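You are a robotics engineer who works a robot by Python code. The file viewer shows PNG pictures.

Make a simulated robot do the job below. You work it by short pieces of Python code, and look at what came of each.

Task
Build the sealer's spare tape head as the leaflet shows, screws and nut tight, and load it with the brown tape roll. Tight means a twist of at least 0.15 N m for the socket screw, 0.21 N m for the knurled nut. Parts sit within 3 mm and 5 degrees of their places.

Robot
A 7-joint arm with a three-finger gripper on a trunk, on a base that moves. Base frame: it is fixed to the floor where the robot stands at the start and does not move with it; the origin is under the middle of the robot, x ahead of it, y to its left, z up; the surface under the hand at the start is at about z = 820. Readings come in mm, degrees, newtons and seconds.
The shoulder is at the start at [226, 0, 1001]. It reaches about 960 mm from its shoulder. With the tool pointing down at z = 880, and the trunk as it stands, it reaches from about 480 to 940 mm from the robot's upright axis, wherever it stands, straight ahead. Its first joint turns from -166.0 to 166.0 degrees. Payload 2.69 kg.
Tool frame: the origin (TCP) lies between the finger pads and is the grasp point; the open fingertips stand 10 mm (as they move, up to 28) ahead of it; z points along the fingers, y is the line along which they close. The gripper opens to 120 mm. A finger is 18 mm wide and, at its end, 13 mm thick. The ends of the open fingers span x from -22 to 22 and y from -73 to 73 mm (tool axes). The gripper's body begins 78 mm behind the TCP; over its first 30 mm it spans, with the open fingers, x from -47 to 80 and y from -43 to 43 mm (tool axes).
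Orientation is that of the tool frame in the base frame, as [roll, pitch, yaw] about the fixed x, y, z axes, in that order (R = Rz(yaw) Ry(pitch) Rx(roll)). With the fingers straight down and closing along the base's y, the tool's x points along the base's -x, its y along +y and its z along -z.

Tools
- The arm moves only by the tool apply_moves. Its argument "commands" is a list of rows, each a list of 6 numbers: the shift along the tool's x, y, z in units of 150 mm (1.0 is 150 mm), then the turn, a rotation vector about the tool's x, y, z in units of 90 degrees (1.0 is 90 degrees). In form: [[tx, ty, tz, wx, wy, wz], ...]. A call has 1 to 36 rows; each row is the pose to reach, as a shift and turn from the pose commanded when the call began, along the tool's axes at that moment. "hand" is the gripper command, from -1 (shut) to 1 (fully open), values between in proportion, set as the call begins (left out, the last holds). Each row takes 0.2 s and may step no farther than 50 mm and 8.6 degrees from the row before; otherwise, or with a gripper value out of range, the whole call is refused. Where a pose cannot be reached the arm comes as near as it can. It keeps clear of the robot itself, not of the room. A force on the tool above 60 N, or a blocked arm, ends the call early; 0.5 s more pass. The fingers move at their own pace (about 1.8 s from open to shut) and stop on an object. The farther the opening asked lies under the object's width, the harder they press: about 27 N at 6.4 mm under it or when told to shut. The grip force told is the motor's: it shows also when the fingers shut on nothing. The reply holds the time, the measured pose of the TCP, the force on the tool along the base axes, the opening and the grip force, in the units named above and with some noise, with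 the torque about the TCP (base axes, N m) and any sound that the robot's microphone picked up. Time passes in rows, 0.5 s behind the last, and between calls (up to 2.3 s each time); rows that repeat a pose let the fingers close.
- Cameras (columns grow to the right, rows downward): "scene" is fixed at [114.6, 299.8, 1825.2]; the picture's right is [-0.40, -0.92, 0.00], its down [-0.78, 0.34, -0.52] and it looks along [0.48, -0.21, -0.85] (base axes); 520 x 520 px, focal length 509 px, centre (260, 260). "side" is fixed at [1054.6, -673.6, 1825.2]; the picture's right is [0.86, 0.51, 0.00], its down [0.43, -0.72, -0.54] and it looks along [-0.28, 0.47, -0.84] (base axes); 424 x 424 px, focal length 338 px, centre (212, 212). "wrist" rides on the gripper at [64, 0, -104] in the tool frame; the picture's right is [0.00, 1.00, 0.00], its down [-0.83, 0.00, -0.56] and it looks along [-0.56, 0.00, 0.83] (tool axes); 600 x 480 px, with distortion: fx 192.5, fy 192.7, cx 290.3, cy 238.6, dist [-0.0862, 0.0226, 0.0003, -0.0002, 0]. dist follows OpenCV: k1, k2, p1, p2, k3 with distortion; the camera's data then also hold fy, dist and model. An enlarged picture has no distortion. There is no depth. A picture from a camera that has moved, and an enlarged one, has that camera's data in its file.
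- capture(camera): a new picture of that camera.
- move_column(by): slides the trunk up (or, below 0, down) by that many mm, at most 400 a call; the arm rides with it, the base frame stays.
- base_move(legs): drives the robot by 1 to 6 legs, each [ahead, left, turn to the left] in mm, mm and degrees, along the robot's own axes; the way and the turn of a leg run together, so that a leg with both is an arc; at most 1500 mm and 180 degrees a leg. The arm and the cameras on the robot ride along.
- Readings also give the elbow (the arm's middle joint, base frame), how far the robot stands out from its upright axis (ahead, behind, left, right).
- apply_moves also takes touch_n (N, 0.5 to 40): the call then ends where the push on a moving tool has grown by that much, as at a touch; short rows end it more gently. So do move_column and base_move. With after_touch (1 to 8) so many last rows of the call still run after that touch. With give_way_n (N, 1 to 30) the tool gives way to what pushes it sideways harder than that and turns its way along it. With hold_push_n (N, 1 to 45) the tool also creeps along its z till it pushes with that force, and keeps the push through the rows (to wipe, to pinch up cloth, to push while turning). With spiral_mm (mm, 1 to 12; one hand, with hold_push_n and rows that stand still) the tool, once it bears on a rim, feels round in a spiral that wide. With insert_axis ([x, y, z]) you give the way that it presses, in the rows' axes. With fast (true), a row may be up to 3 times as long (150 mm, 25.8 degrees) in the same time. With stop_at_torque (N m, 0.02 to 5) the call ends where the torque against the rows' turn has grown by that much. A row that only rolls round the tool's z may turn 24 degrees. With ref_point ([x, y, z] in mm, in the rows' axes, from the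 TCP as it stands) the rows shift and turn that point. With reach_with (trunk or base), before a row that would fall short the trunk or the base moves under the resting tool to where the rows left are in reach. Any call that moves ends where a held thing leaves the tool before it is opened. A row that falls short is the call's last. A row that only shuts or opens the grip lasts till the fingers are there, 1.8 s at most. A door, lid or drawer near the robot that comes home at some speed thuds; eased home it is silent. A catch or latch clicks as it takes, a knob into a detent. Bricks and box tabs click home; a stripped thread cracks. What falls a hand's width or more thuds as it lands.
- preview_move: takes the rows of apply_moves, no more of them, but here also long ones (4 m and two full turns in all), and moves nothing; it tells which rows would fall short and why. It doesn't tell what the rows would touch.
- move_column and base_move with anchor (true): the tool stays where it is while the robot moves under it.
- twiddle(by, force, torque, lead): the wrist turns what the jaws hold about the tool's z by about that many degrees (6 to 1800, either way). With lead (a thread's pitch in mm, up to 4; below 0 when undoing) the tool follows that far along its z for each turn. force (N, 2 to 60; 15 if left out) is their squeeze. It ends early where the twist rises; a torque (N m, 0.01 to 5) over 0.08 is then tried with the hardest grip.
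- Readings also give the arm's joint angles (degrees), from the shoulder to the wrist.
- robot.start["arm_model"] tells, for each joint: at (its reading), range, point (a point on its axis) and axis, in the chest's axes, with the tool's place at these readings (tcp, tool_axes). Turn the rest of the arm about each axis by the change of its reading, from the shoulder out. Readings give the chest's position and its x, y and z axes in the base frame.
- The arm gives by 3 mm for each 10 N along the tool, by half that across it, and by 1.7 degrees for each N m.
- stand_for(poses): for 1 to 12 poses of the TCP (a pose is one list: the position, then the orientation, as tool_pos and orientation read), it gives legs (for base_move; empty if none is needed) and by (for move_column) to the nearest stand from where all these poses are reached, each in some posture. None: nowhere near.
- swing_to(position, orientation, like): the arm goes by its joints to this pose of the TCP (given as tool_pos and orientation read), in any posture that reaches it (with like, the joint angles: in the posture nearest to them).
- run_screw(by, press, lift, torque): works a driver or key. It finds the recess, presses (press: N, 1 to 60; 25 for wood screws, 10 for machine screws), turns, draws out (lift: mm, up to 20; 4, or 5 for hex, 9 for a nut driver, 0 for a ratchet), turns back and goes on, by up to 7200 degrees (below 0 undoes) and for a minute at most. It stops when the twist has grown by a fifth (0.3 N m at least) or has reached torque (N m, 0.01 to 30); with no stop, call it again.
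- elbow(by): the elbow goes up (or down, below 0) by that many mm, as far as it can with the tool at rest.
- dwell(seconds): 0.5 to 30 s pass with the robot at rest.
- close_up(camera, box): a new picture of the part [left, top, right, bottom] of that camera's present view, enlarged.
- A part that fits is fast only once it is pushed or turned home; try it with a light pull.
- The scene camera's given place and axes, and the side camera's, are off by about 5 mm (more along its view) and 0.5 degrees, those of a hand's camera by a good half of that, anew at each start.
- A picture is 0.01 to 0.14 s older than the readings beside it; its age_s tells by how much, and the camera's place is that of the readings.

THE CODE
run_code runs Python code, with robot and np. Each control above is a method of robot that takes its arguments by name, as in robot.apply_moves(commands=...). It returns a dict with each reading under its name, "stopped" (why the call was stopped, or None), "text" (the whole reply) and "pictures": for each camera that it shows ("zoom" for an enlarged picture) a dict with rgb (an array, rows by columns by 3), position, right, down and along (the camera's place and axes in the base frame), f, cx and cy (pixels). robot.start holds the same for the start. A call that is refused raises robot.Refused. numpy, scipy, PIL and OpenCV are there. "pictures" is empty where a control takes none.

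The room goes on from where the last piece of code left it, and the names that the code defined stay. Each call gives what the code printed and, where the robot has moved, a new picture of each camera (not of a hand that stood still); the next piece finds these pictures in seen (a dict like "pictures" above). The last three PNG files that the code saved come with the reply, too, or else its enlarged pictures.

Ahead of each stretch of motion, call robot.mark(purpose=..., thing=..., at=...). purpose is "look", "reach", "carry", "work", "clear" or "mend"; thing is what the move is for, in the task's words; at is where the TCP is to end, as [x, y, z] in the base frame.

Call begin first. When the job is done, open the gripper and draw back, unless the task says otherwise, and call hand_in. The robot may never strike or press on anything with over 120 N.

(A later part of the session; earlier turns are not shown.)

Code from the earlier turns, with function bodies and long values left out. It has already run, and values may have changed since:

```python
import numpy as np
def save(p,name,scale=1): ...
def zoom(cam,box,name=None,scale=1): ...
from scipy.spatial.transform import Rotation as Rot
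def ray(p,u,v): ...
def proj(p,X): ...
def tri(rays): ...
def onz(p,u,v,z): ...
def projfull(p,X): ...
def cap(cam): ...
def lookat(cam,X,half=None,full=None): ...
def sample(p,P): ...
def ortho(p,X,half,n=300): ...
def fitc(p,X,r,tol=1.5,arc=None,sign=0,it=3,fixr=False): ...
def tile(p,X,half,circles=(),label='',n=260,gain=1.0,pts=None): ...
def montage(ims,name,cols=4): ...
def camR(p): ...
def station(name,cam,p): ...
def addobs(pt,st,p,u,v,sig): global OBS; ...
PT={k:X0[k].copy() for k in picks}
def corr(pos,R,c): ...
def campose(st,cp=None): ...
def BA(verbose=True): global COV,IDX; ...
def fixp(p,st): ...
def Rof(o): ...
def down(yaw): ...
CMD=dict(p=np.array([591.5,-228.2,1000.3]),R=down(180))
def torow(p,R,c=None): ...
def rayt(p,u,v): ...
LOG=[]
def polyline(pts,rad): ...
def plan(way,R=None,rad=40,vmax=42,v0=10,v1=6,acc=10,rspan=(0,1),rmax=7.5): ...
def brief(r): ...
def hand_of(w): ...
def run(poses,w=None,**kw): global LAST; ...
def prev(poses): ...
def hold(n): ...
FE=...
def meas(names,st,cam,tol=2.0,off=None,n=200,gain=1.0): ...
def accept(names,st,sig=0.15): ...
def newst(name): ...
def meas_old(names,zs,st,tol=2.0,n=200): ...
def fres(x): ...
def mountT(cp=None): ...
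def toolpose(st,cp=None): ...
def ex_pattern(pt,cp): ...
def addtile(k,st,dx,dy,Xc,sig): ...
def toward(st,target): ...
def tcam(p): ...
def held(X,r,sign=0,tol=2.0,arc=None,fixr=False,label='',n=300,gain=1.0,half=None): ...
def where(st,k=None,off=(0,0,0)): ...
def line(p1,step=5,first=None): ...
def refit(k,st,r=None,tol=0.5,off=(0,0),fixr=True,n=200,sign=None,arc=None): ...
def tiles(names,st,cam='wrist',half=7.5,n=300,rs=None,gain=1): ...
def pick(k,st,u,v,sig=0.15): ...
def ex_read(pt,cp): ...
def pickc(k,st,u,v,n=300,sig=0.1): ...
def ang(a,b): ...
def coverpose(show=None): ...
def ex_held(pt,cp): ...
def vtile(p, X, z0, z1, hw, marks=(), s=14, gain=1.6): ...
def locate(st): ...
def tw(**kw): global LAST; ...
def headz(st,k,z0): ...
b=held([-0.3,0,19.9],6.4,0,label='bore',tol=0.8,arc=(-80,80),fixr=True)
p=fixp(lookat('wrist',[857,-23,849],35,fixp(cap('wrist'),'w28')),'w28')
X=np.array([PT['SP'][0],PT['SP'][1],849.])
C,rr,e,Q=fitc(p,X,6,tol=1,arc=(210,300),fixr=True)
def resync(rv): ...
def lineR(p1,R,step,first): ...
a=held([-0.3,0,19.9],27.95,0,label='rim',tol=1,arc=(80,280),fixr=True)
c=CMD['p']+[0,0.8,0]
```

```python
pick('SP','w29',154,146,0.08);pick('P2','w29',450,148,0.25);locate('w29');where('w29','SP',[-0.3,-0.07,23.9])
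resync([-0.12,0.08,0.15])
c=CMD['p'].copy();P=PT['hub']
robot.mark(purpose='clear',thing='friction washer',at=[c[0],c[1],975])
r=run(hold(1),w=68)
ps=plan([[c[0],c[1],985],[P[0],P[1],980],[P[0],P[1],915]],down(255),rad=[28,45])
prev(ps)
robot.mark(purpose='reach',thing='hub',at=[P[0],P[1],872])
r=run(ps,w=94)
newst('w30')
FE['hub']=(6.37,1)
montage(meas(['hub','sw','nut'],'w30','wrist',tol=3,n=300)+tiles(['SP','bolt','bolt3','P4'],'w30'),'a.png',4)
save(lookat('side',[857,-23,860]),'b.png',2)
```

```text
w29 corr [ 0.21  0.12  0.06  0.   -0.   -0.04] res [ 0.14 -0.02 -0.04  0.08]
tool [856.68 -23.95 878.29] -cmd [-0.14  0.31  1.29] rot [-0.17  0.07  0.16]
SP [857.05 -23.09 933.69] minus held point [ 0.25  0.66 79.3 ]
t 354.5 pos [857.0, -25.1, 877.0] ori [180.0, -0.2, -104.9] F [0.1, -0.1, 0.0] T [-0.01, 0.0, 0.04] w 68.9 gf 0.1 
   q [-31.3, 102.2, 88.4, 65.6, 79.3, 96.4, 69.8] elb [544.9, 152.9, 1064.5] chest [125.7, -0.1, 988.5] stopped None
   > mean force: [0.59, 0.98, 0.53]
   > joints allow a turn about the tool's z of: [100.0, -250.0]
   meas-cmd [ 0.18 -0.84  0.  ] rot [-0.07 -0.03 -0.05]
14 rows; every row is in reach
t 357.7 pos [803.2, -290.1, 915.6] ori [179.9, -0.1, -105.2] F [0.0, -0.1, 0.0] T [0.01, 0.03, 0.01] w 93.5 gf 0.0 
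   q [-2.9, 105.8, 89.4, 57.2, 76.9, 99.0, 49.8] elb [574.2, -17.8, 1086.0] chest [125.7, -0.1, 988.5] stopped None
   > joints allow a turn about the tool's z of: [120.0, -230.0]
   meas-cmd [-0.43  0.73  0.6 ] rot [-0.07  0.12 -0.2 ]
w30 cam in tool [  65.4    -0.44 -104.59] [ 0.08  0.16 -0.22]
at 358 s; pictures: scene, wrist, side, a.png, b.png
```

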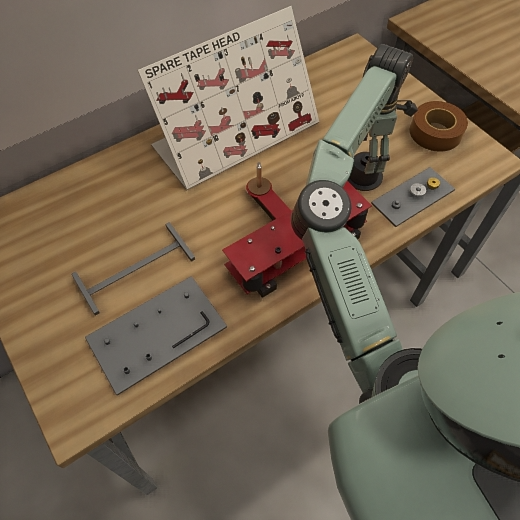

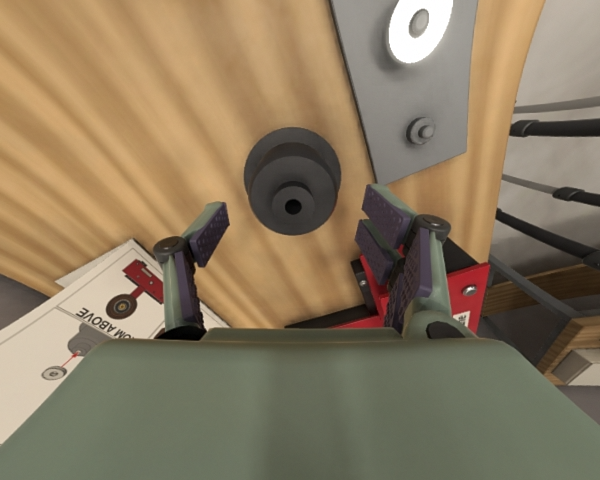

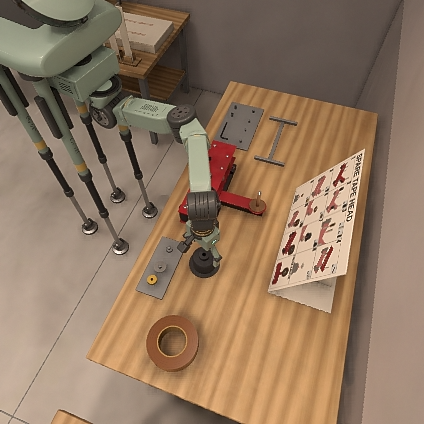

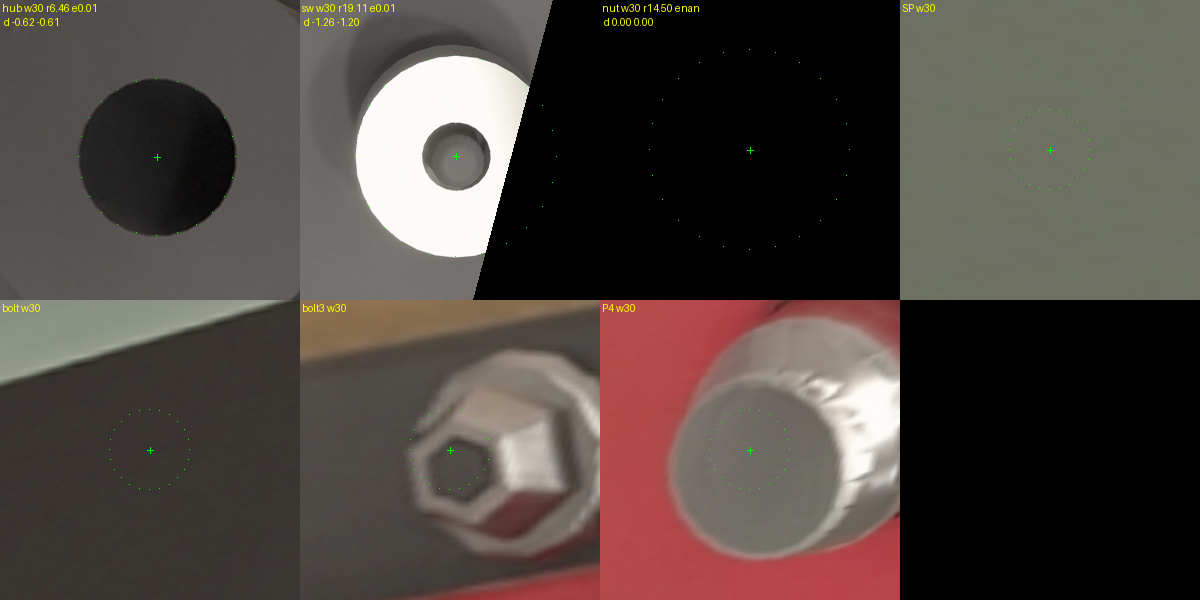

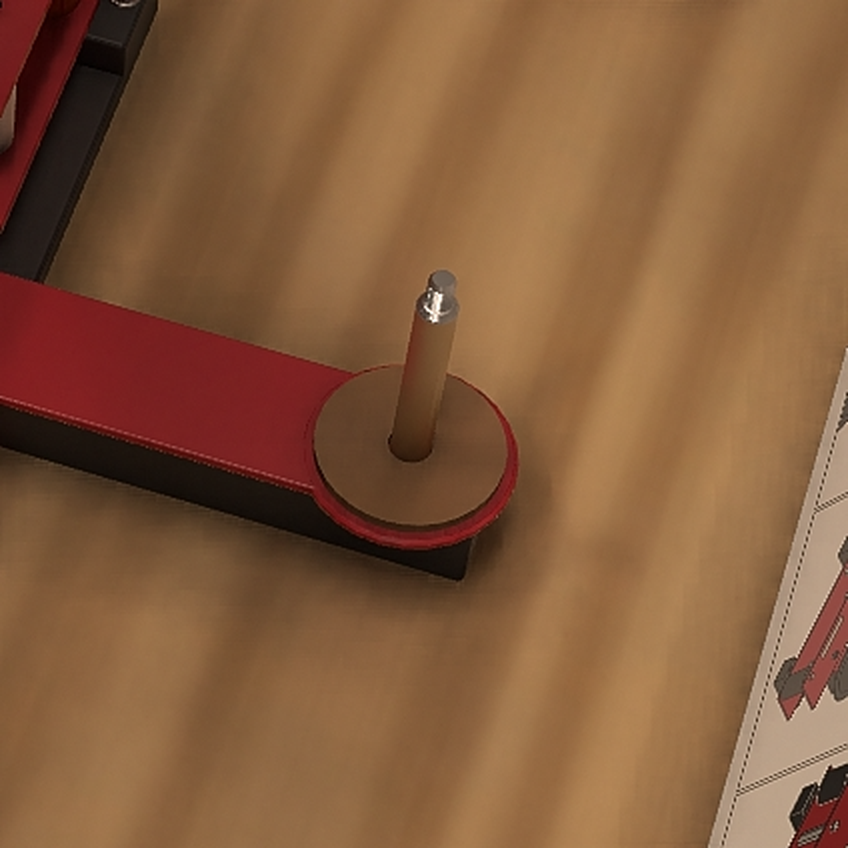

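```python
accept(['hub'],'w30',0.1);accept(['sw'],'w30',0.2);pick('bolt3','w30',456,470,0.25);pick('P4','w30',755,470,0.25)
locate('w30');d=where('w30','hub')
p=fixp(lookat('wrist',PT['hub']-[0,0,30],60,fixp(cap('wrist'),'w30')),'w30')
for z,r_,arc,tol in [(885,16,None,1.5),(873,34,None,2),(825,50,(170,340),3),(825,37.5,(200,310),2)]:
    X=np.array([PT['hub'][0],PT['hub'][1],z]);C,rr,e,Q=fitc(p,X,r_,tol=tol,arc=arc);print(z,C-X,rr,e)
g=toward('w30',[PT['hub'][0],PT['hub'][1],872.5]);print(g-CMD['p'])
r=run(plan([[g[0],g[1],g[2]+22],g],rad=14))
r=run(hold(1),w=60)
a=held([0,0,-12.5],6.4,1,label='bore',tol=2,gain=2);b=held([0,0,-12.5],16,0,label='boss',tol=2,gain=2);c_=held([0,0,47.5],50,0,label='flange',arc=(-50,50),tol=2,fixr=True,gain=2)
montage([a[2],b[2],c_[2]],'a.png',3)
zoom('wrist',[190,120,400,300],'b.png',1.6)
```

```text
w30 corr [-0.36  0.31  1.02 -0.1  -0.03 -0.01] res [ 0.04 -0.31 -0.56  0.72 -0.61 -0.37  1.    0.3 ]
tool [ 802.81 -290.35  915.93] -cmd [-0.82  0.48  0.93] rot [ 0.03  0.07 -0.2 ]
hub [ 803.63 -290.83  885.04] minus held point [  0.82  -0.48 -30.89]
885 [0.03 0.03 0.  ] 15.984051191098796 0.001372788366631461
873 [-0.03 -0.3   0.  ] 33.81795802267527 0.04564805816149331
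825 [-0.24 -0.94  0.  ] 49.254557877069395 0.0626132685258014
825 [-0.11 -0.38  0.  ] 37.30387379464783 0.006364577724678355
[  0.82  -0.48 -43.43]
t 359.0 pos [803.8, -290.3, 873.9] ori [179.9, -0.1, -105.2] F [-0.3, 0.3, 0.3] T [0.01, 0.0, 0.0] w 93.5 gf 0.1 
   q [-4.0, 102.7, 90.9, 60.4, 78.5, 95.5, 48.4] elb [580.1, -9.7, 1069.8] chest [125.7, -0.1, 988.5] stopped None
   > joints allow a turn about the tool's z of: [120.0, -220.0]
   meas-cmd [-0.64  1.01  2.33] rot [-0.07  0.12 -0.2 ]
t 359.9 pos [802.7, -290.4, 872.4] ori [180.0, -0.1, -105.2] F [-0.1, -0.2, 0.3] T [0.06, 0.04, 0.01] w 74.5 gf 27.0 
   q [-4.0, 102.6, 90.9, 60.4, 78.5, 95.4, 48.4] elb [579.2, -9.5, 1066.4] chest [125.7, -0.1, 988.5] stopped None
   > mean force: [-0.15, 0.3, -0.27]
   > joints allow a turn about the tool's z of: [120.0, -220.0]
   meas-cmd [-1.74  0.91  0.83] rot [-0.1   0.03 -0.2 ]
bore centre on plane [ -0.44  -0.48 -12.5 ] r 6.424 e 0.004 -> with r 6.4 : [ -0.21  -0.49 -12.83]
boss centre on plane [ -0.44  -0.53 -12.5 ] r 15.946 e 0.032 -> with r 16 : [ -0.65  -0.52 -12.2 ]
flange centre on plane [-0.37 -0.71 47.5 ] r 50 e 0.158 -> with r 50 : [-0.37 -0.71 47.5 ]
at 360 s; pictures: scene, wrist, side, a.png, b.png
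```

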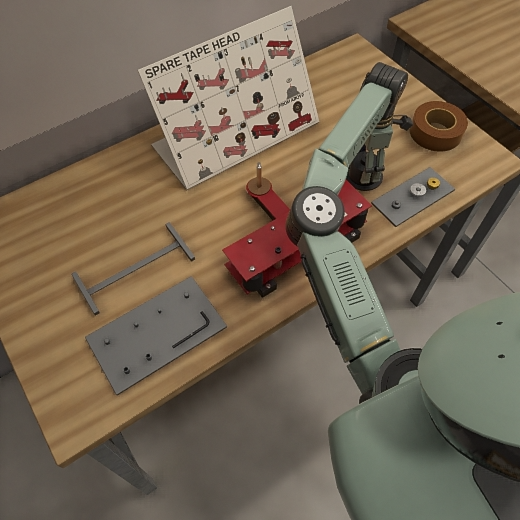

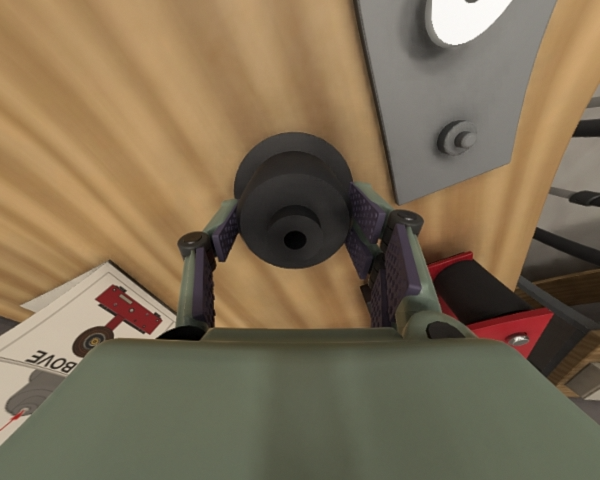

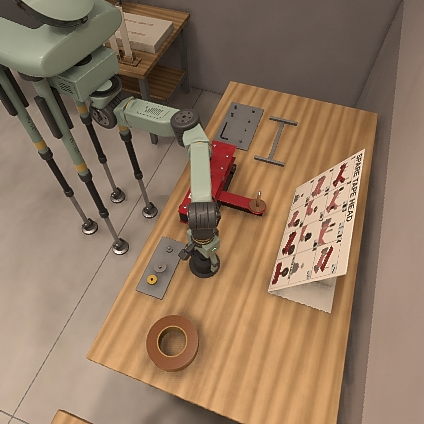

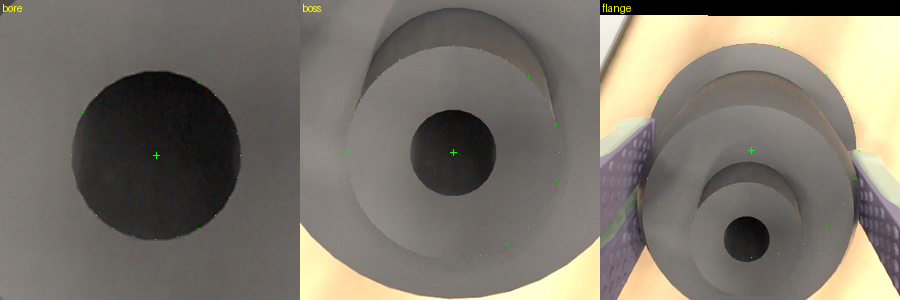

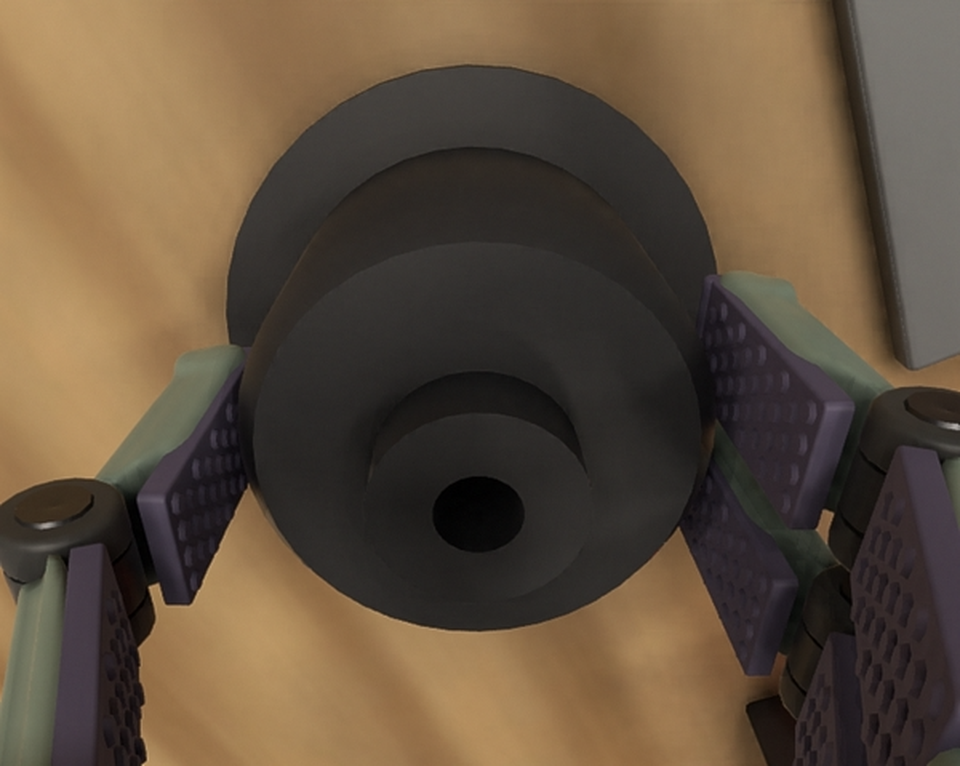

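```python
c=CMD['p'].copy();P=PT['SP'];off=CMD['R']@np.array([-0.5,-0.6,0])
ps=plan([[c[0],c[1],1008],[P[0],P[1],1010],[P[0]-off[0]+0.6,P[1]-off[1]-0.6,991]],rad=[70,18],v0=7)
prev(ps)
robot.mark(purpose='carry',thing='hub',at=[P[0],P[1],904.5])
r=run(ps)
newst('w31')
a=held([-0.5,-0.5,-12.4],16,0,label='boss',tol=1.2,gain=2);b=held([-0.5,-0.5,47.9],37.3,0,label='drum foot',arc=(-45,45),tol=1.5,fixr=True,gain=2)
montage(tiles(['P1','P2','P3','P4','bolt3'],'w31')+[a[2],b[2]],'a.png',4)
```

```text
14 rows; every row is in reach
t 363.2 pos [857.6, -23.3, 992.0] ori [179.9, -0.1, -105.3] F [-0.5, -0.6, -1.2] T [0.03, 0.02, -0.02] w 74.5 gf 26.9 
   q [-26.5, 110.6, 84.7, 53.4, 76.1, 106.2, 75.4] elb [542.6, 119.3, 1120.1] chest [125.8, -0.1, 988.5] stopped None
   > joints allow a turn about the tool's z of: [90.0, -250.0]
   meas-cmd [0.66 0.72 1.  ] rot [-0.07  0.12 -0.3 ]
w31 cam in tool [  64.31   -0.36 -103.89] [ 0.    0.15 -0.44]
boss centre on plane [ -0.51  -0.48 -12.4 ] r 15.945 e 0.031 -> with r 16 : [ -0.72  -0.47 -12.09]
drum foot centre on plane [-0.18 -0.48 47.9 ] r 37.3 e 0.005 -> with r 37.3 : [-0.18 -0.48 47.9 ]
at 363 s; pictures: scene, wrist, side, a.png
```

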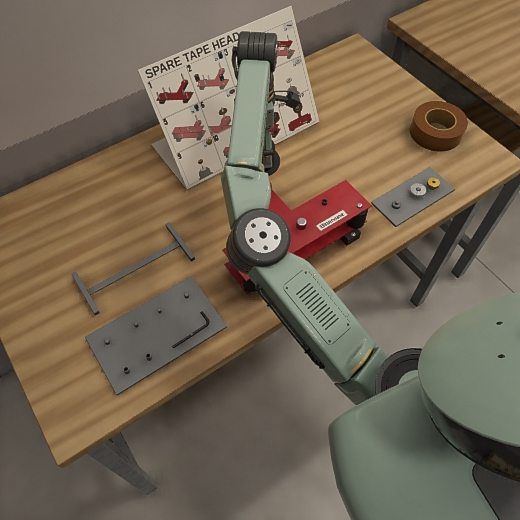

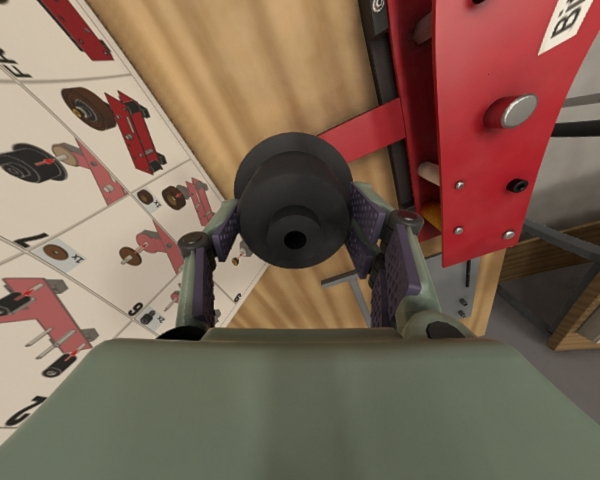

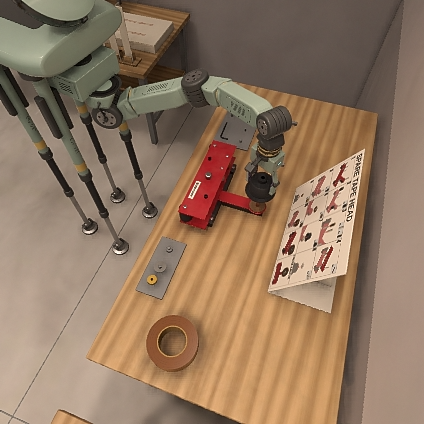

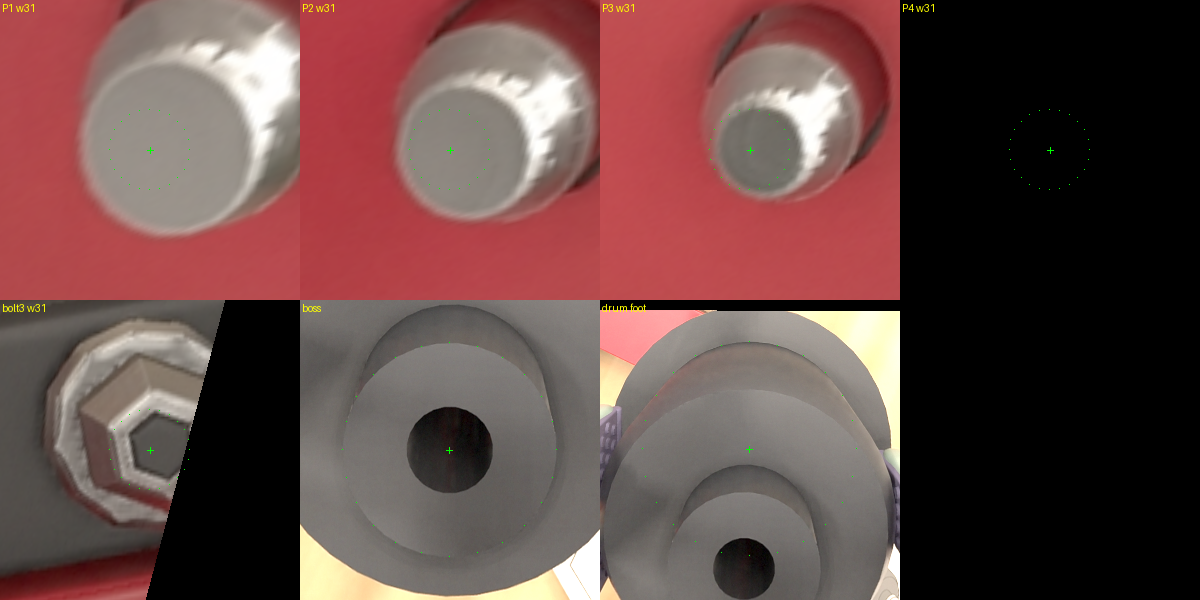

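```python
pick('P1','w31',166,149,0.2);pick('P2','w31',464,152,0.2);pick('P3','w31',759,151,0.2);pick('bolt3','w31',164,445,0.25)
locate('w31');d=where('w31','SP',[-0.45,-0.48,51.6])
T,Rt=toolpose('w31');zoff=CMD['p'][2]-T[2]
if np.linalg.norm(d[:2])<2.5:
    c=CMD['p']+[d[0],d[1]+0.3,0]
    r=run(line([c[0],c[1],902.3+zoff],5,[c[0],c[1],988]),touch_n=12)
    newst('w32')
    montage(tiles(['SP','P2','P3'],'w32'),'a.png',3)
    zoom('wrist',[190,120,400,300],'b.png',1.6)
    a=held([-0.5,-0.5,-12.4],16,0,label='boss',tol=1.2,gain=2)
```

```text
w31 corr [-0.01  0.09  0.39 -0.01  0.02  0.11] res [ 0.2  -0.08 -0.21  0.3   0.06 -0.54  0.09  0.49]
tool [856.87 -22.9  992.03] -cmd [-0.07  1.11  1.03] rot [ 0.02  0.04 -0.2 ]
SP [857.05 -23.09 933.69] minus held point [-0.37 -0.51 -6.73]
t 367.2 pos [856.6, -24.0, 907.4] ori [-179.9, 0.0, -105.2] F [0.5, 0.0, 5.5] T [0.0, 0.06, 0.05] w 74.5 gf 26.9 
   q [-30.7, 104.2, 87.0, 63.6, 78.5, 98.8, 71.0] elb [546.9, 146.5, 1077.8] chest [125.3, -0.1, 988.8] stopped None
   > joints allow a turn about the tool's z of: [100.0, -250.0]
   meas-cmd [0.03 0.22 6.13] rot [-0.03 -0.1  -0.2 ]
w32 cam in tool [  63.24   -0.06 -102.6 ] [ 0.14  0.18 -0.17]
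boss centre on plane [ -0.49  -0.46 -12.4 ] r 15.942 e 0.003 -> with r 16 : [ -0.72  -0.45 -12.07]
at 367 s; pictures: scene, wrist, side, a.png, b.png
```

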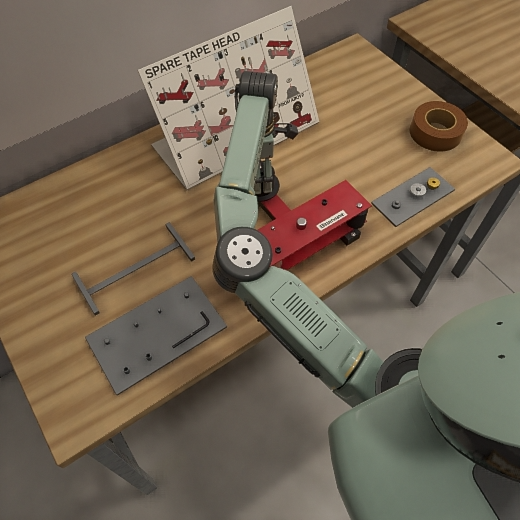

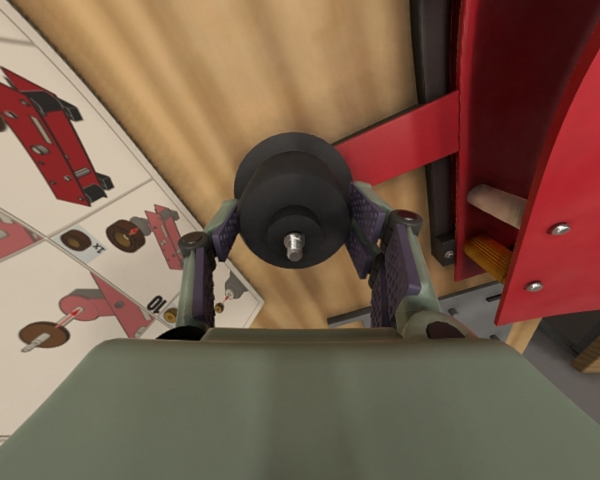

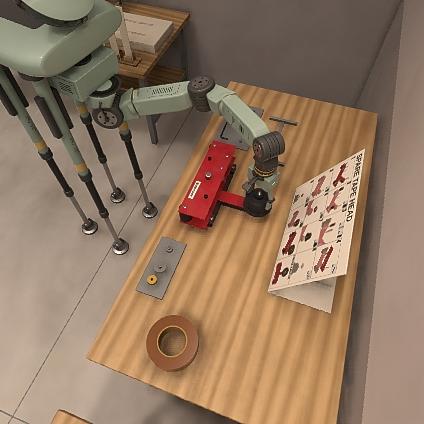

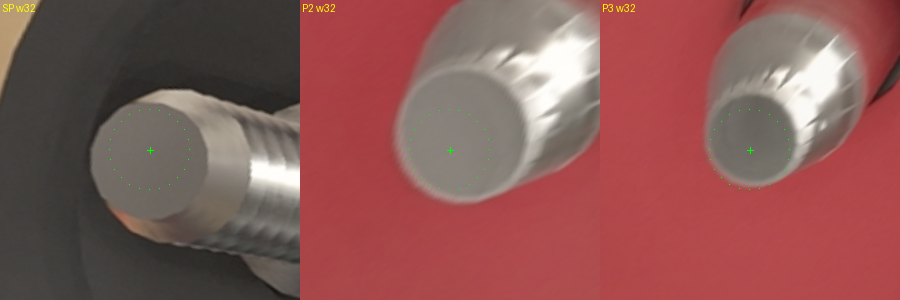

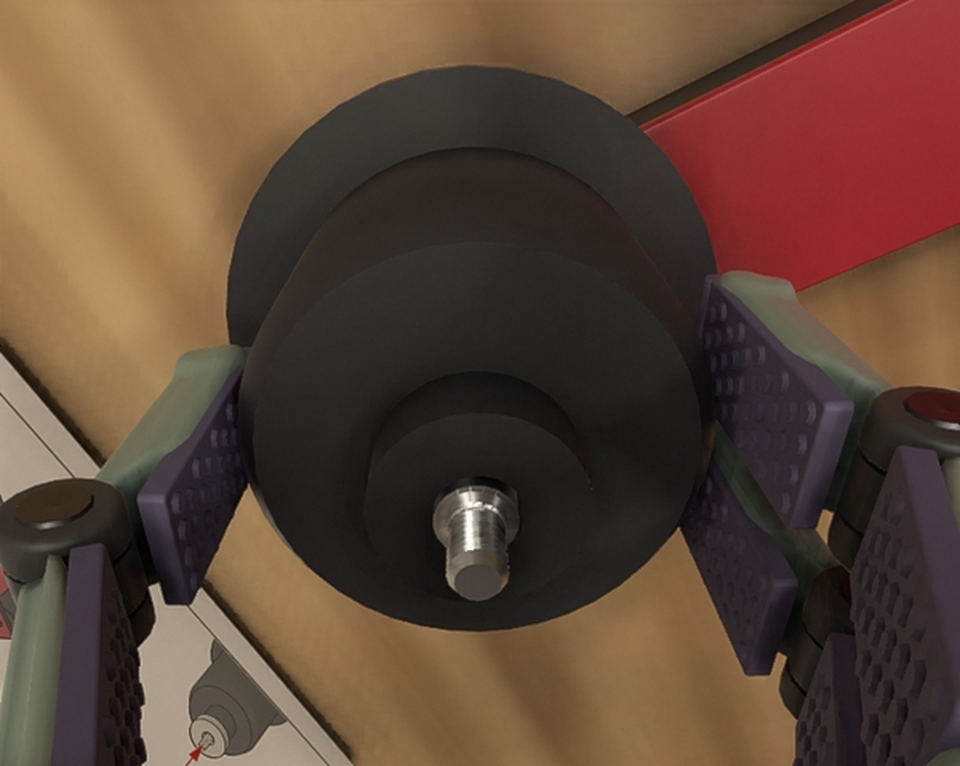

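```python
pick('SP','w32',149,161,0.08);pick('P2','w32',460,135,0.25);pick('P3','w32',752,138,0.25)
locate('w32');where('w32','SP',[-0.5,-0.47,-12.3])
p=fixp(lookat('side',[857,-23,880]),'side');save(p,'a.png',2)
vtile(p,PT['SP'],780,945,60,[(856.8,50),(852.8,50),(852.8,28),(848.8,31)],s=6,gain=2).save('b.png')
print(proj(p,[857,-23,853]))
```

```text
w32 corr [-0.55 -0.04 -0.72 -0.03  0.01 -0.02] res [-0.29 -0.06  0.19  0.02  0.11  0.08]
tool [856.08 -23.54 906.84] -cmd [-0.49  0.68  5.56] rot [-0.04 -0.04 -0.21]
SP [857.05 -23.09 933.69] minus held point [ 0.39  0.09 14.56]
[205.12 239.72]
at 367 s; pictures: a.png, b.png
```

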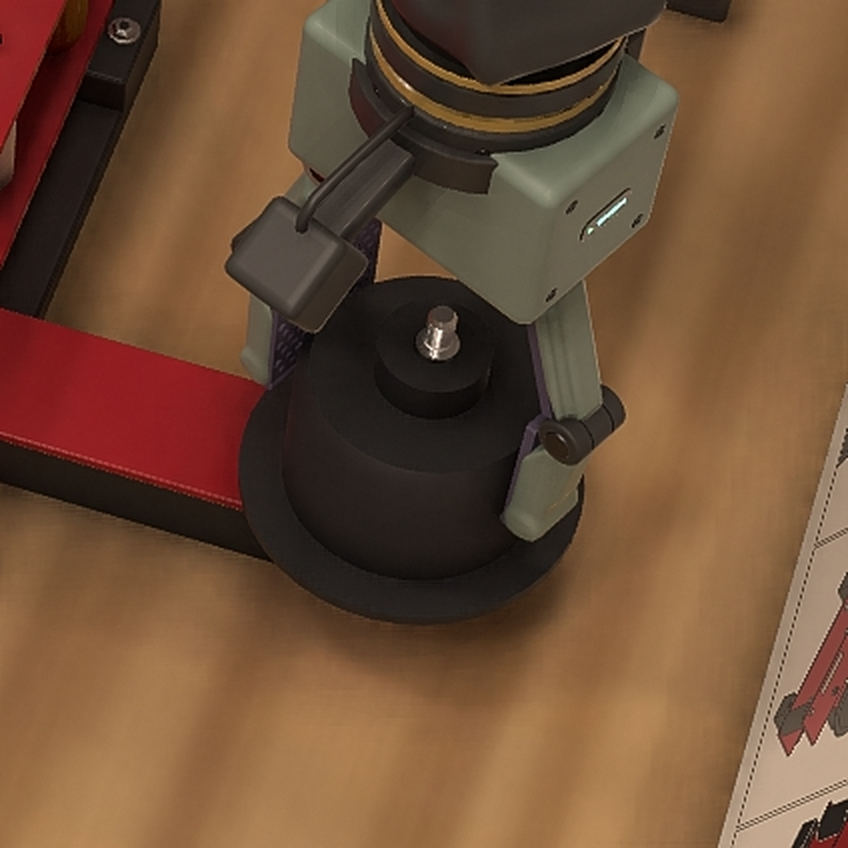

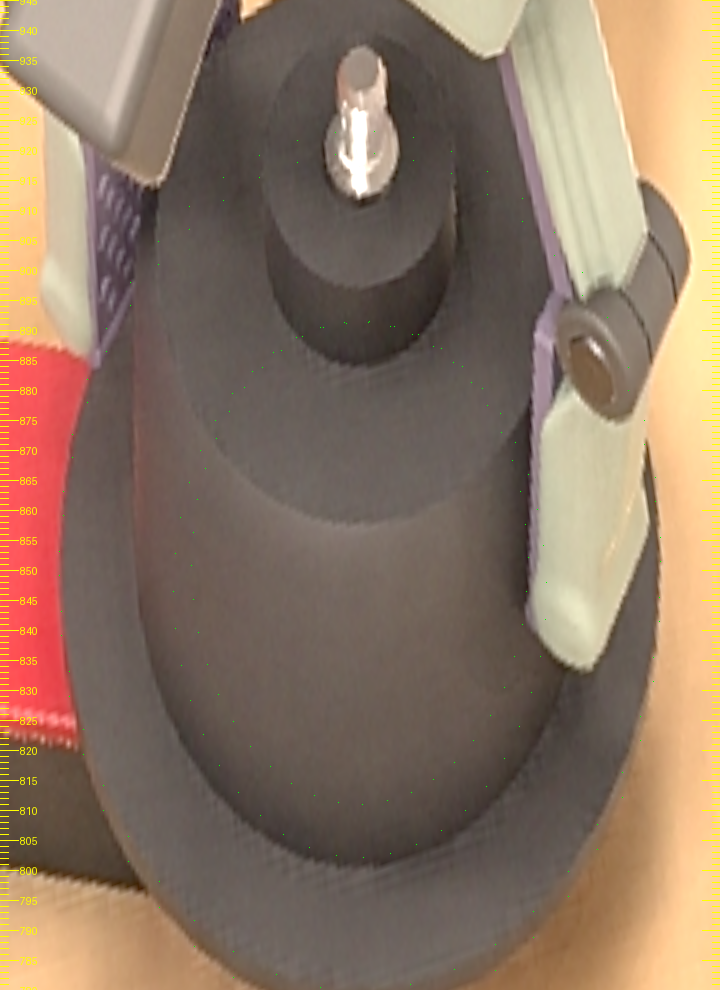

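```python
c=CMD['p'].copy();P=PT['sw']
robot.mark(purpose='clear',thing='hub',at=[c[0],c[1],975])
r=run(hold(1),w=88)
newst('w33')
montage(tiles(['SP','P2','P3'],'w33'),'a.png',3)
p=fixp(lookat('wrist',[857,-23,919],22,fixp(cap('wrist'),'w33')),'w33');BOSS33=p
```

```text
t 368.4 pos [856.4, -23.4, 905.9] ori [-180.0, 0.0, -105.2] F [0.4, 0.0, -0.3] T [0.03, 0.01, 0.04] w 88.0 gf 0.0 
   q [-30.7, 104.1, 87.0, 63.6, 78.5, 98.8, 71.0] elb [546.9, 146.5, 1077.8] chest [125.7, -0.1, 988.5] stopped None
   > mean force: [0.11, -0.04, 0.32]
   > joints allow a turn about the tool's z of: [100.0, -250.0]
   meas-cmd [-0.17  0.82  4.63] rot [-0.  -0.  -0.2]
w33 cam in tool [  65.7    -0.75 -104.  ] [ 0.06  0.13 -0.13]
at 368 s; pictures: scene, wrist, side, a.png
```

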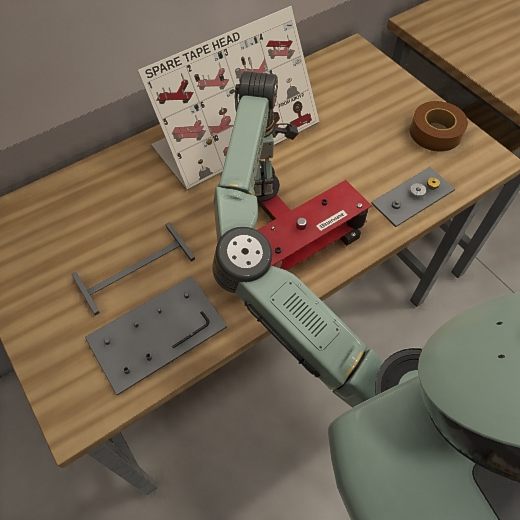

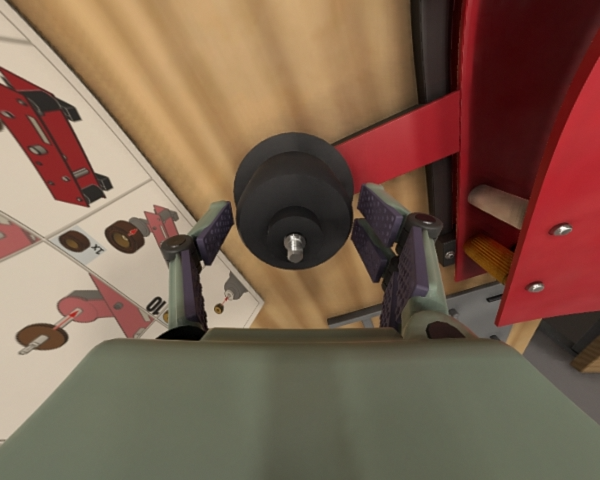

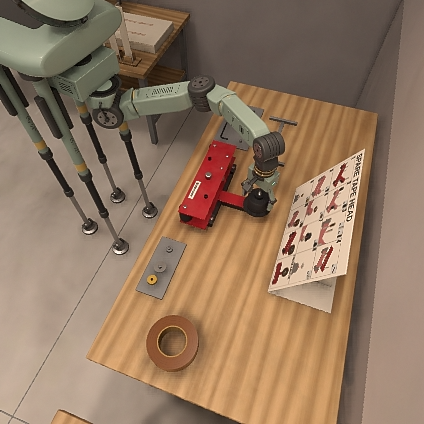

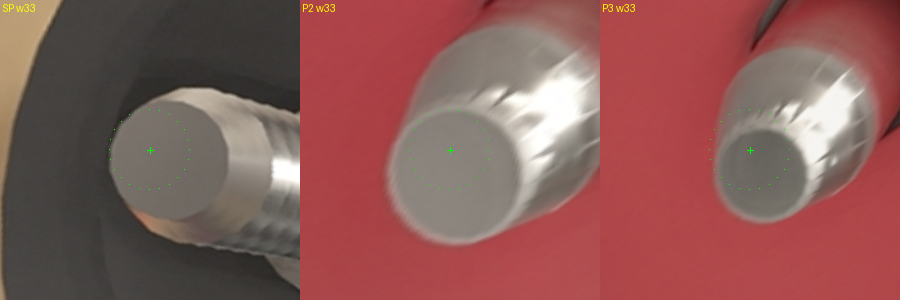

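```python
print(LOG[-2][1]['text'])
pick('SP','w33',169,160,0.08);pick('P2','w33',455,175,0.25);pick('P3','w33',761,173,0.25)
locate('w33');where('w33')
p=fixp(BOSS33,'w33');X=np.array([PT['SP'][0],PT['SP'][1],919]);C,rr,e,Q=fitc(p,X,15.98,tol=1.5,arc=(170,340),fixr=False);o=p['position'];print(C,rr,e,o+(C-o)*15.98/rr)
C,rr,e,Q=fitc(p,X,15.98,tol=1.0);print(C,rr,e,o+(C-o)*15.98/rr)
resync([0,0.02,-0.2])
c=CMD['p'].copy();P=PT['sw']
ps=plan([[c[0],c[1],975],[P[0],P[1],970],[P[0]+0.5,P[1]-0.5,884]],down(255),rad=[28,55])
prev(ps)
robot.mark(purpose='reach',thing='steel washer',at=[P[0],P[1],862])
r=run(ps[:4])
r=run(ps[4:],w=54)
newst('w34')
montage(meas(['sw','nut'],'w34','wrist',tol=3,n=300)+tiles(['bolt','bolt3','P4'],'w34'),'a.png',5)
save(lookat('side',[857,-23,880]),'b.png',2)
```

```text
time_s: 367.2
tool_pos: [856.6, -24.0, 907.4]
orientation: [-179.9, 0.0, -105.2]
contact_force: [0.5, 0.0, 5.5]
wrist_torque: [0.0, 0.06, 0.05]
grip_width: 74.5
grip_force: 26.9
joint angles: [-30.7, 104.2, 87.0, 63.6, 78.5, 98.8, 71.0]
elbow: [546.9, 146.5, 1077.8]
joints allow a turn about the tool's z of: [100.0, -250.0]
trunk travel left (down, up): [-566.0, 47.0]
robot x, y, heading: [3.5, -4.4, -0.0]
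stands out: [914.0, 306.0, 306.0, 306.0]
chest position: [125.3, -0.1, 988.8]
chest axes: [[1.0, 0.0, 0.0006], [0.0, 1.0, -0.0001], [-0.0006, 0.0001, 1.0]]
w33 corr [-0.18  0.84  0.74 -0.   -0.05 -0.05] res [ 0.12  0.33 -0.22 -0.08 -0.14 -0.04]
tool [856.2  -23.86 906.08] -cmd [-0.37  0.37  4.81] rot [ 0.03 -0.05 -0.27]
[856.91 -23.09 919.  ] 16.07275393479568 0.000957116274147296 [856.83 -23.44 919.51]
[856.9  -23.14 919.  ] 16.041178600481015 0.042177377480696165 [856.84 -23.37 919.34]
16 rows; every row is in reach
t 369.8 pos [842.9, -58.0, 975.5] ori [-180.0, 0.1, -105.2] F [0.7, 0.8, 0.0] T [-0.02, -0.02, -0.01] w 88.0 gf 0.1 
   q [-26.7, 109.7, 84.3, 60.4, 75.3, 104.3, 68.7] elb [543.8, 118.5, 1112.4] chest [125.8, -0.0, 988.5] stopped None
   > joints allow a turn about the tool's z of: [100.0, -240.0]
   meas-cmd [ 1.6  -0.36  0.97] rot [ 0.1  -0.04 -0.04]
t 372.5 pos [695.4, -379.9, 887.1] ori [180.0, -0.1, -105.2] F [-0.1, 0.0, -0.7] T [-0.01, 0.0, 0.0] w 53.9 gf 0.0 
   q [1.0, 105.6, 90.1, 73.7, 75.0, 94.2, 29.9] elb [572.5, -41.5, 1085.8] chest [125.7, -0.1, 988.5] stopped None
   > joints allow a turn about the tool's z of: [140.0, -210.0]
   meas-cmd [ 0.46 -0.44  3.1 ] rot [-0.1   0.03 -0.2 ]
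w34 cam in tool [  63.65   -1.7  -102.89] [ 0.06  0.21 -0.35]
at 373 s; pictures: scene, wrist, side, a.png, b.png
```

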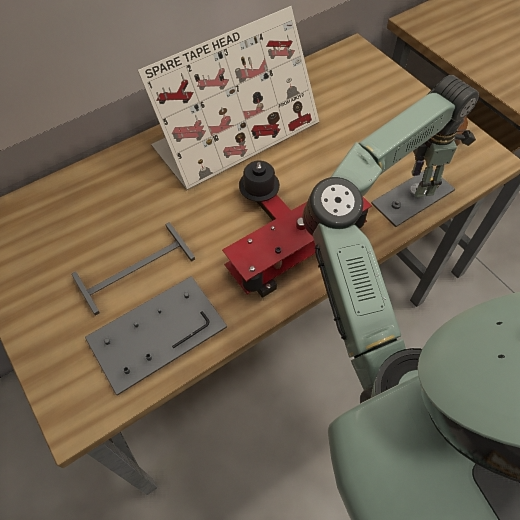

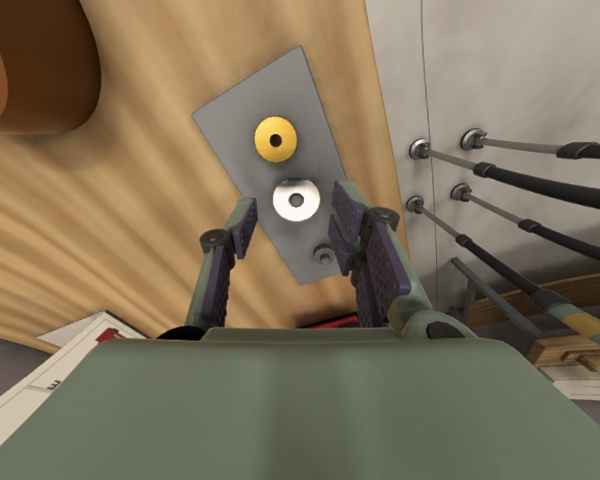

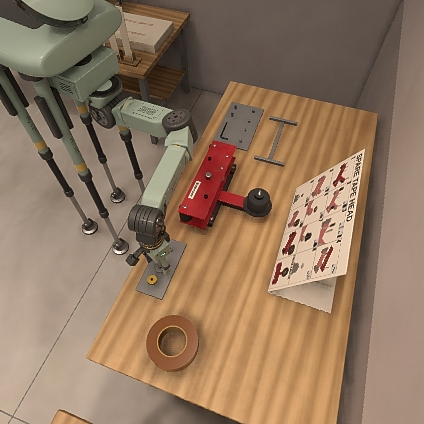

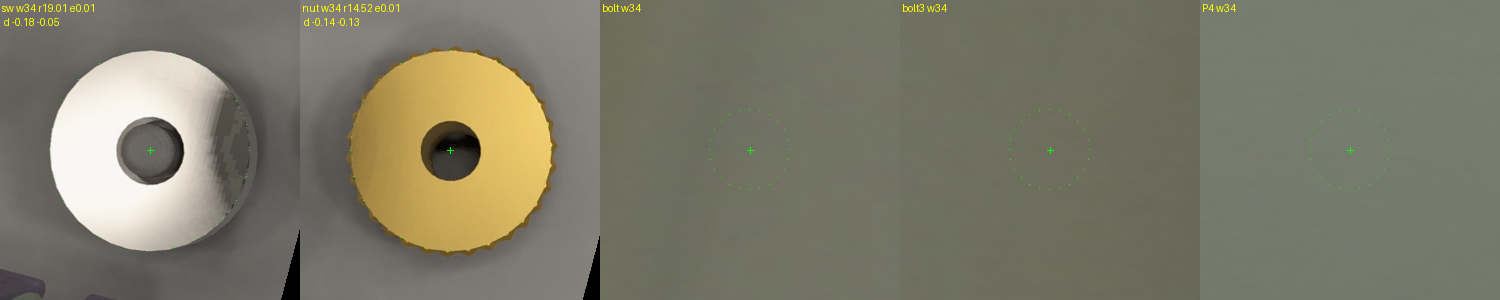

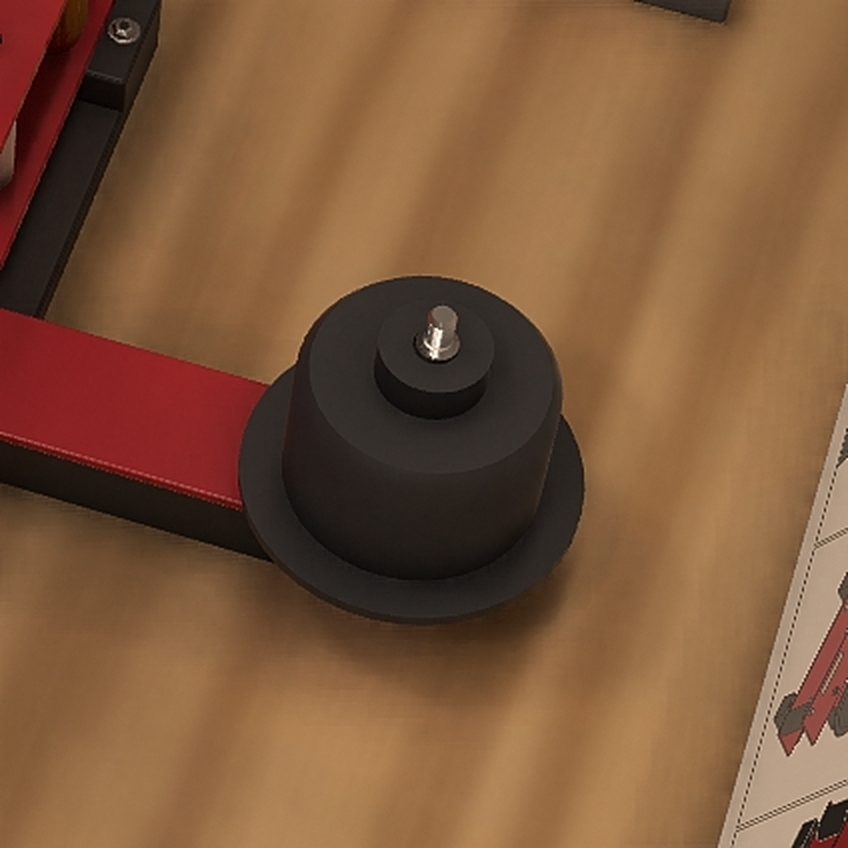

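```python
accept(['sw','nut'],'w34',0.1);locate('w34');d=where('w34','sw')
g=toward('w34',[PT['sw'][0],PT['sw'][1],860.8]);print(g-CMD['p'])
r=run(plan([[g[0],g[1],g[2]+13],g],rad=10))
r=run(hold(1),w=24)
a=held([0,0.2,19],19.0,0,label='rim',tol=2);b=held([0,0.2,19],6.4,0,label='bore',tol=1.5)
zoom('wrist',[235,160,355,256],'b.png',1.6);montage([a[2],b[2]],'a.png',2)
```

```text
w34 corr [-0.08  0.13  0.08  0.01 -0.04  0.06] res [-0.08 -0.29 -0.01  0.35]
tool [ 696.11 -379.5   886.32] -cmd [ 1.16 -0.04  2.32] rot [-0.07  0.   -0.13]
sw [ 694.44 -378.96  841.91] minus held point [ -1.66   0.54 -44.41]
[ -1.66   0.54 -25.52]
t 373.4 pos [692.3, -378.4, 860.4] ori [180.0, -0.1, -105.2] F [-0.9, 0.4, 0.2] T [0.02, -0.03, 0.03] w 53.9 gf 0.0 
   q [0.3, 103.8, 91.3, 76.0, 76.2, 92.1, 28.8] elb [575.6, -36.0, 1073.3] chest [125.7, -0.1, 988.5] stopped None
   > joints allow a turn about the tool's z of: [140.0, -210.0]
   meas-cmd [-0.98  0.53  1.92] rot [-0.1   0.03 -0.2 ]
t 374.4 pos [692.5, -378.3, 860.4] ori [180.0, -0.1, -105.2] F [0.1, -0.2, -0.6] T [0.01, 0.02, -0.01] w 36.7 gf 27.3 
   q [0.3, 103.8, 91.3, 76.0, 76.3, 92.0, 28.8] elb [575.6, -36.0, 1073.3] chest [125.7, -0.1, 988.5] stopped None
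   > mean force: [0.04, -0.01, 0.33]
   > joints allow a turn about the tool's z of: [140.0, -210.0]
   meas-cmd [-0.78  0.63  1.92] rot [-0.1   0.03 -0.2 ]
rim centre on plane [-0.59  0.03 19.  ] r 19.073 e 0.004 -> with r 19.0 : [-0.35  0.02 18.54]
bore centre on plane [-0.57  0.06 19.  ] r 6.436 e 0.004 -> with r 6.4 : [-0.23  0.04 18.32]
at 374 s; pictures: scene, wrist, side, b.png, a.png
```

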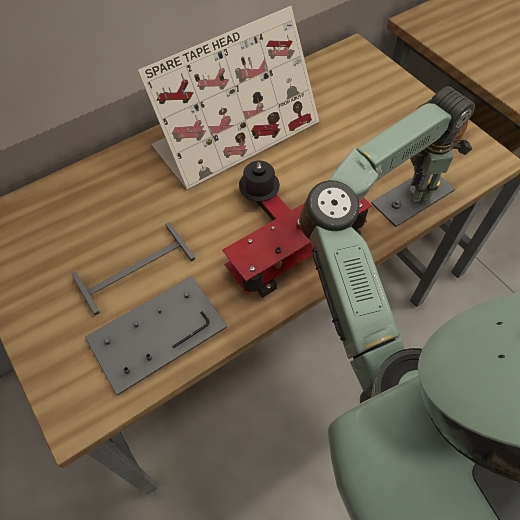

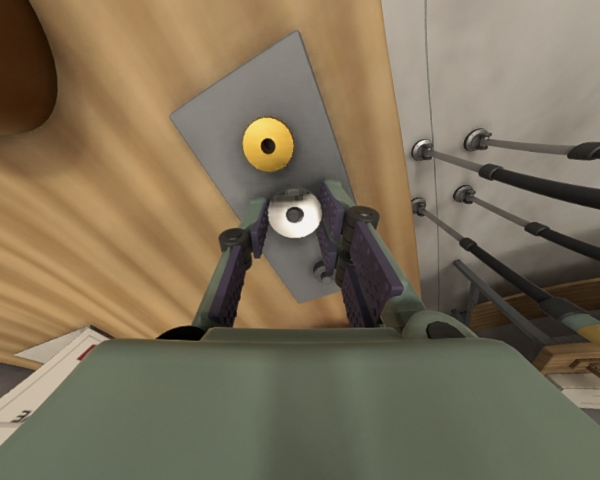

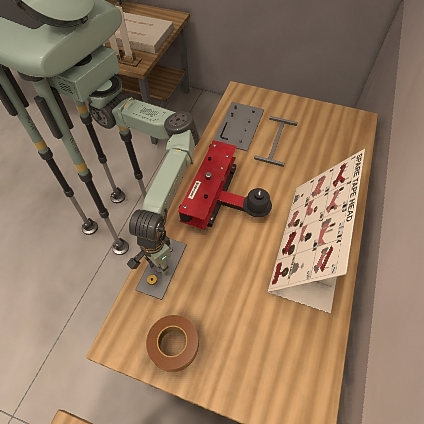

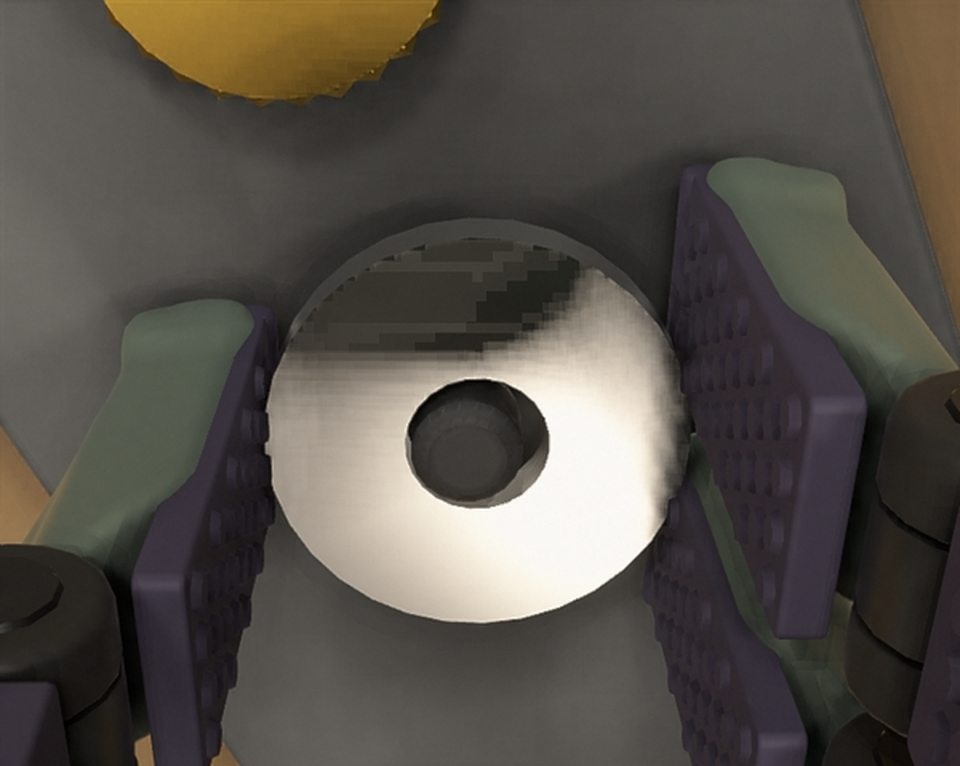

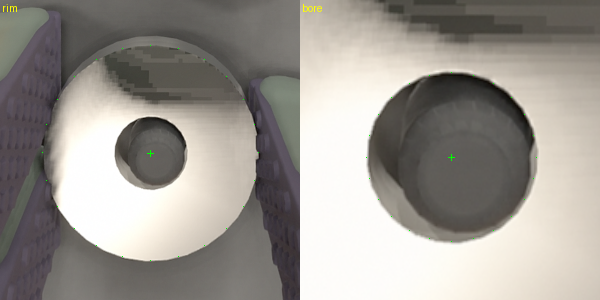

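```python
CMD['p']=CMD['p']+[0,0,1.9]
c=CMD['p'].copy();P=PT['SP'];off=CMD['R']@np.array([-0.35,0.02,0])
ps=plan([[c[0],c[1],978],[P[0],P[1],981],[P[0]-off[0],P[1]-off[1]-0.7,962]],rad=[75,18],v0=7)
prev(ps)
robot.mark(purpose='carry',thing='steel washer',at=[P[0],P[1],942.7])
r=run(ps)
newst('w35')
a=held([-0.35,0,18.5],19,0,label='rim',tol=1.5)
montage(tiles(['SP','P1','P2','P3'],'w35'),'a.png',4)
zoom('wrist',[235,140,355,236],'b.png',1.6)
```

```text
16 rows; every row is in reach
t 378.1 pos [858.4, -23.7, 960.7] ori [180.0, -0.1, -105.2] F [0.2, 0.2, -0.7] T [0.05, -0.02, -0.01] w 36.7 gf 26.8 
   q [-28.4, 107.9, 84.8, 57.9, 77.2, 103.6, 73.3] elb [541.6, 130.7, 1103.2] chest [125.7, -0.1, 988.5] stopped None
   > joints allow a turn about the tool's z of: [100.0, -250.0]
   meas-cmd [ 1.42  0.43 -1.3 ] rot [-0.1   0.03 -0.2 ]
w35 cam in tool [  64.1    -0.06 -103.09] [-0.07  0.17 -0.33]
rim centre on plane [-0.27  0.05 18.5 ] r 18.982 e 0.036 -> with r 19 : [-0.32  0.05 18.61]
at 378 s; pictures: scene, wrist, side, a.png, b.png
```

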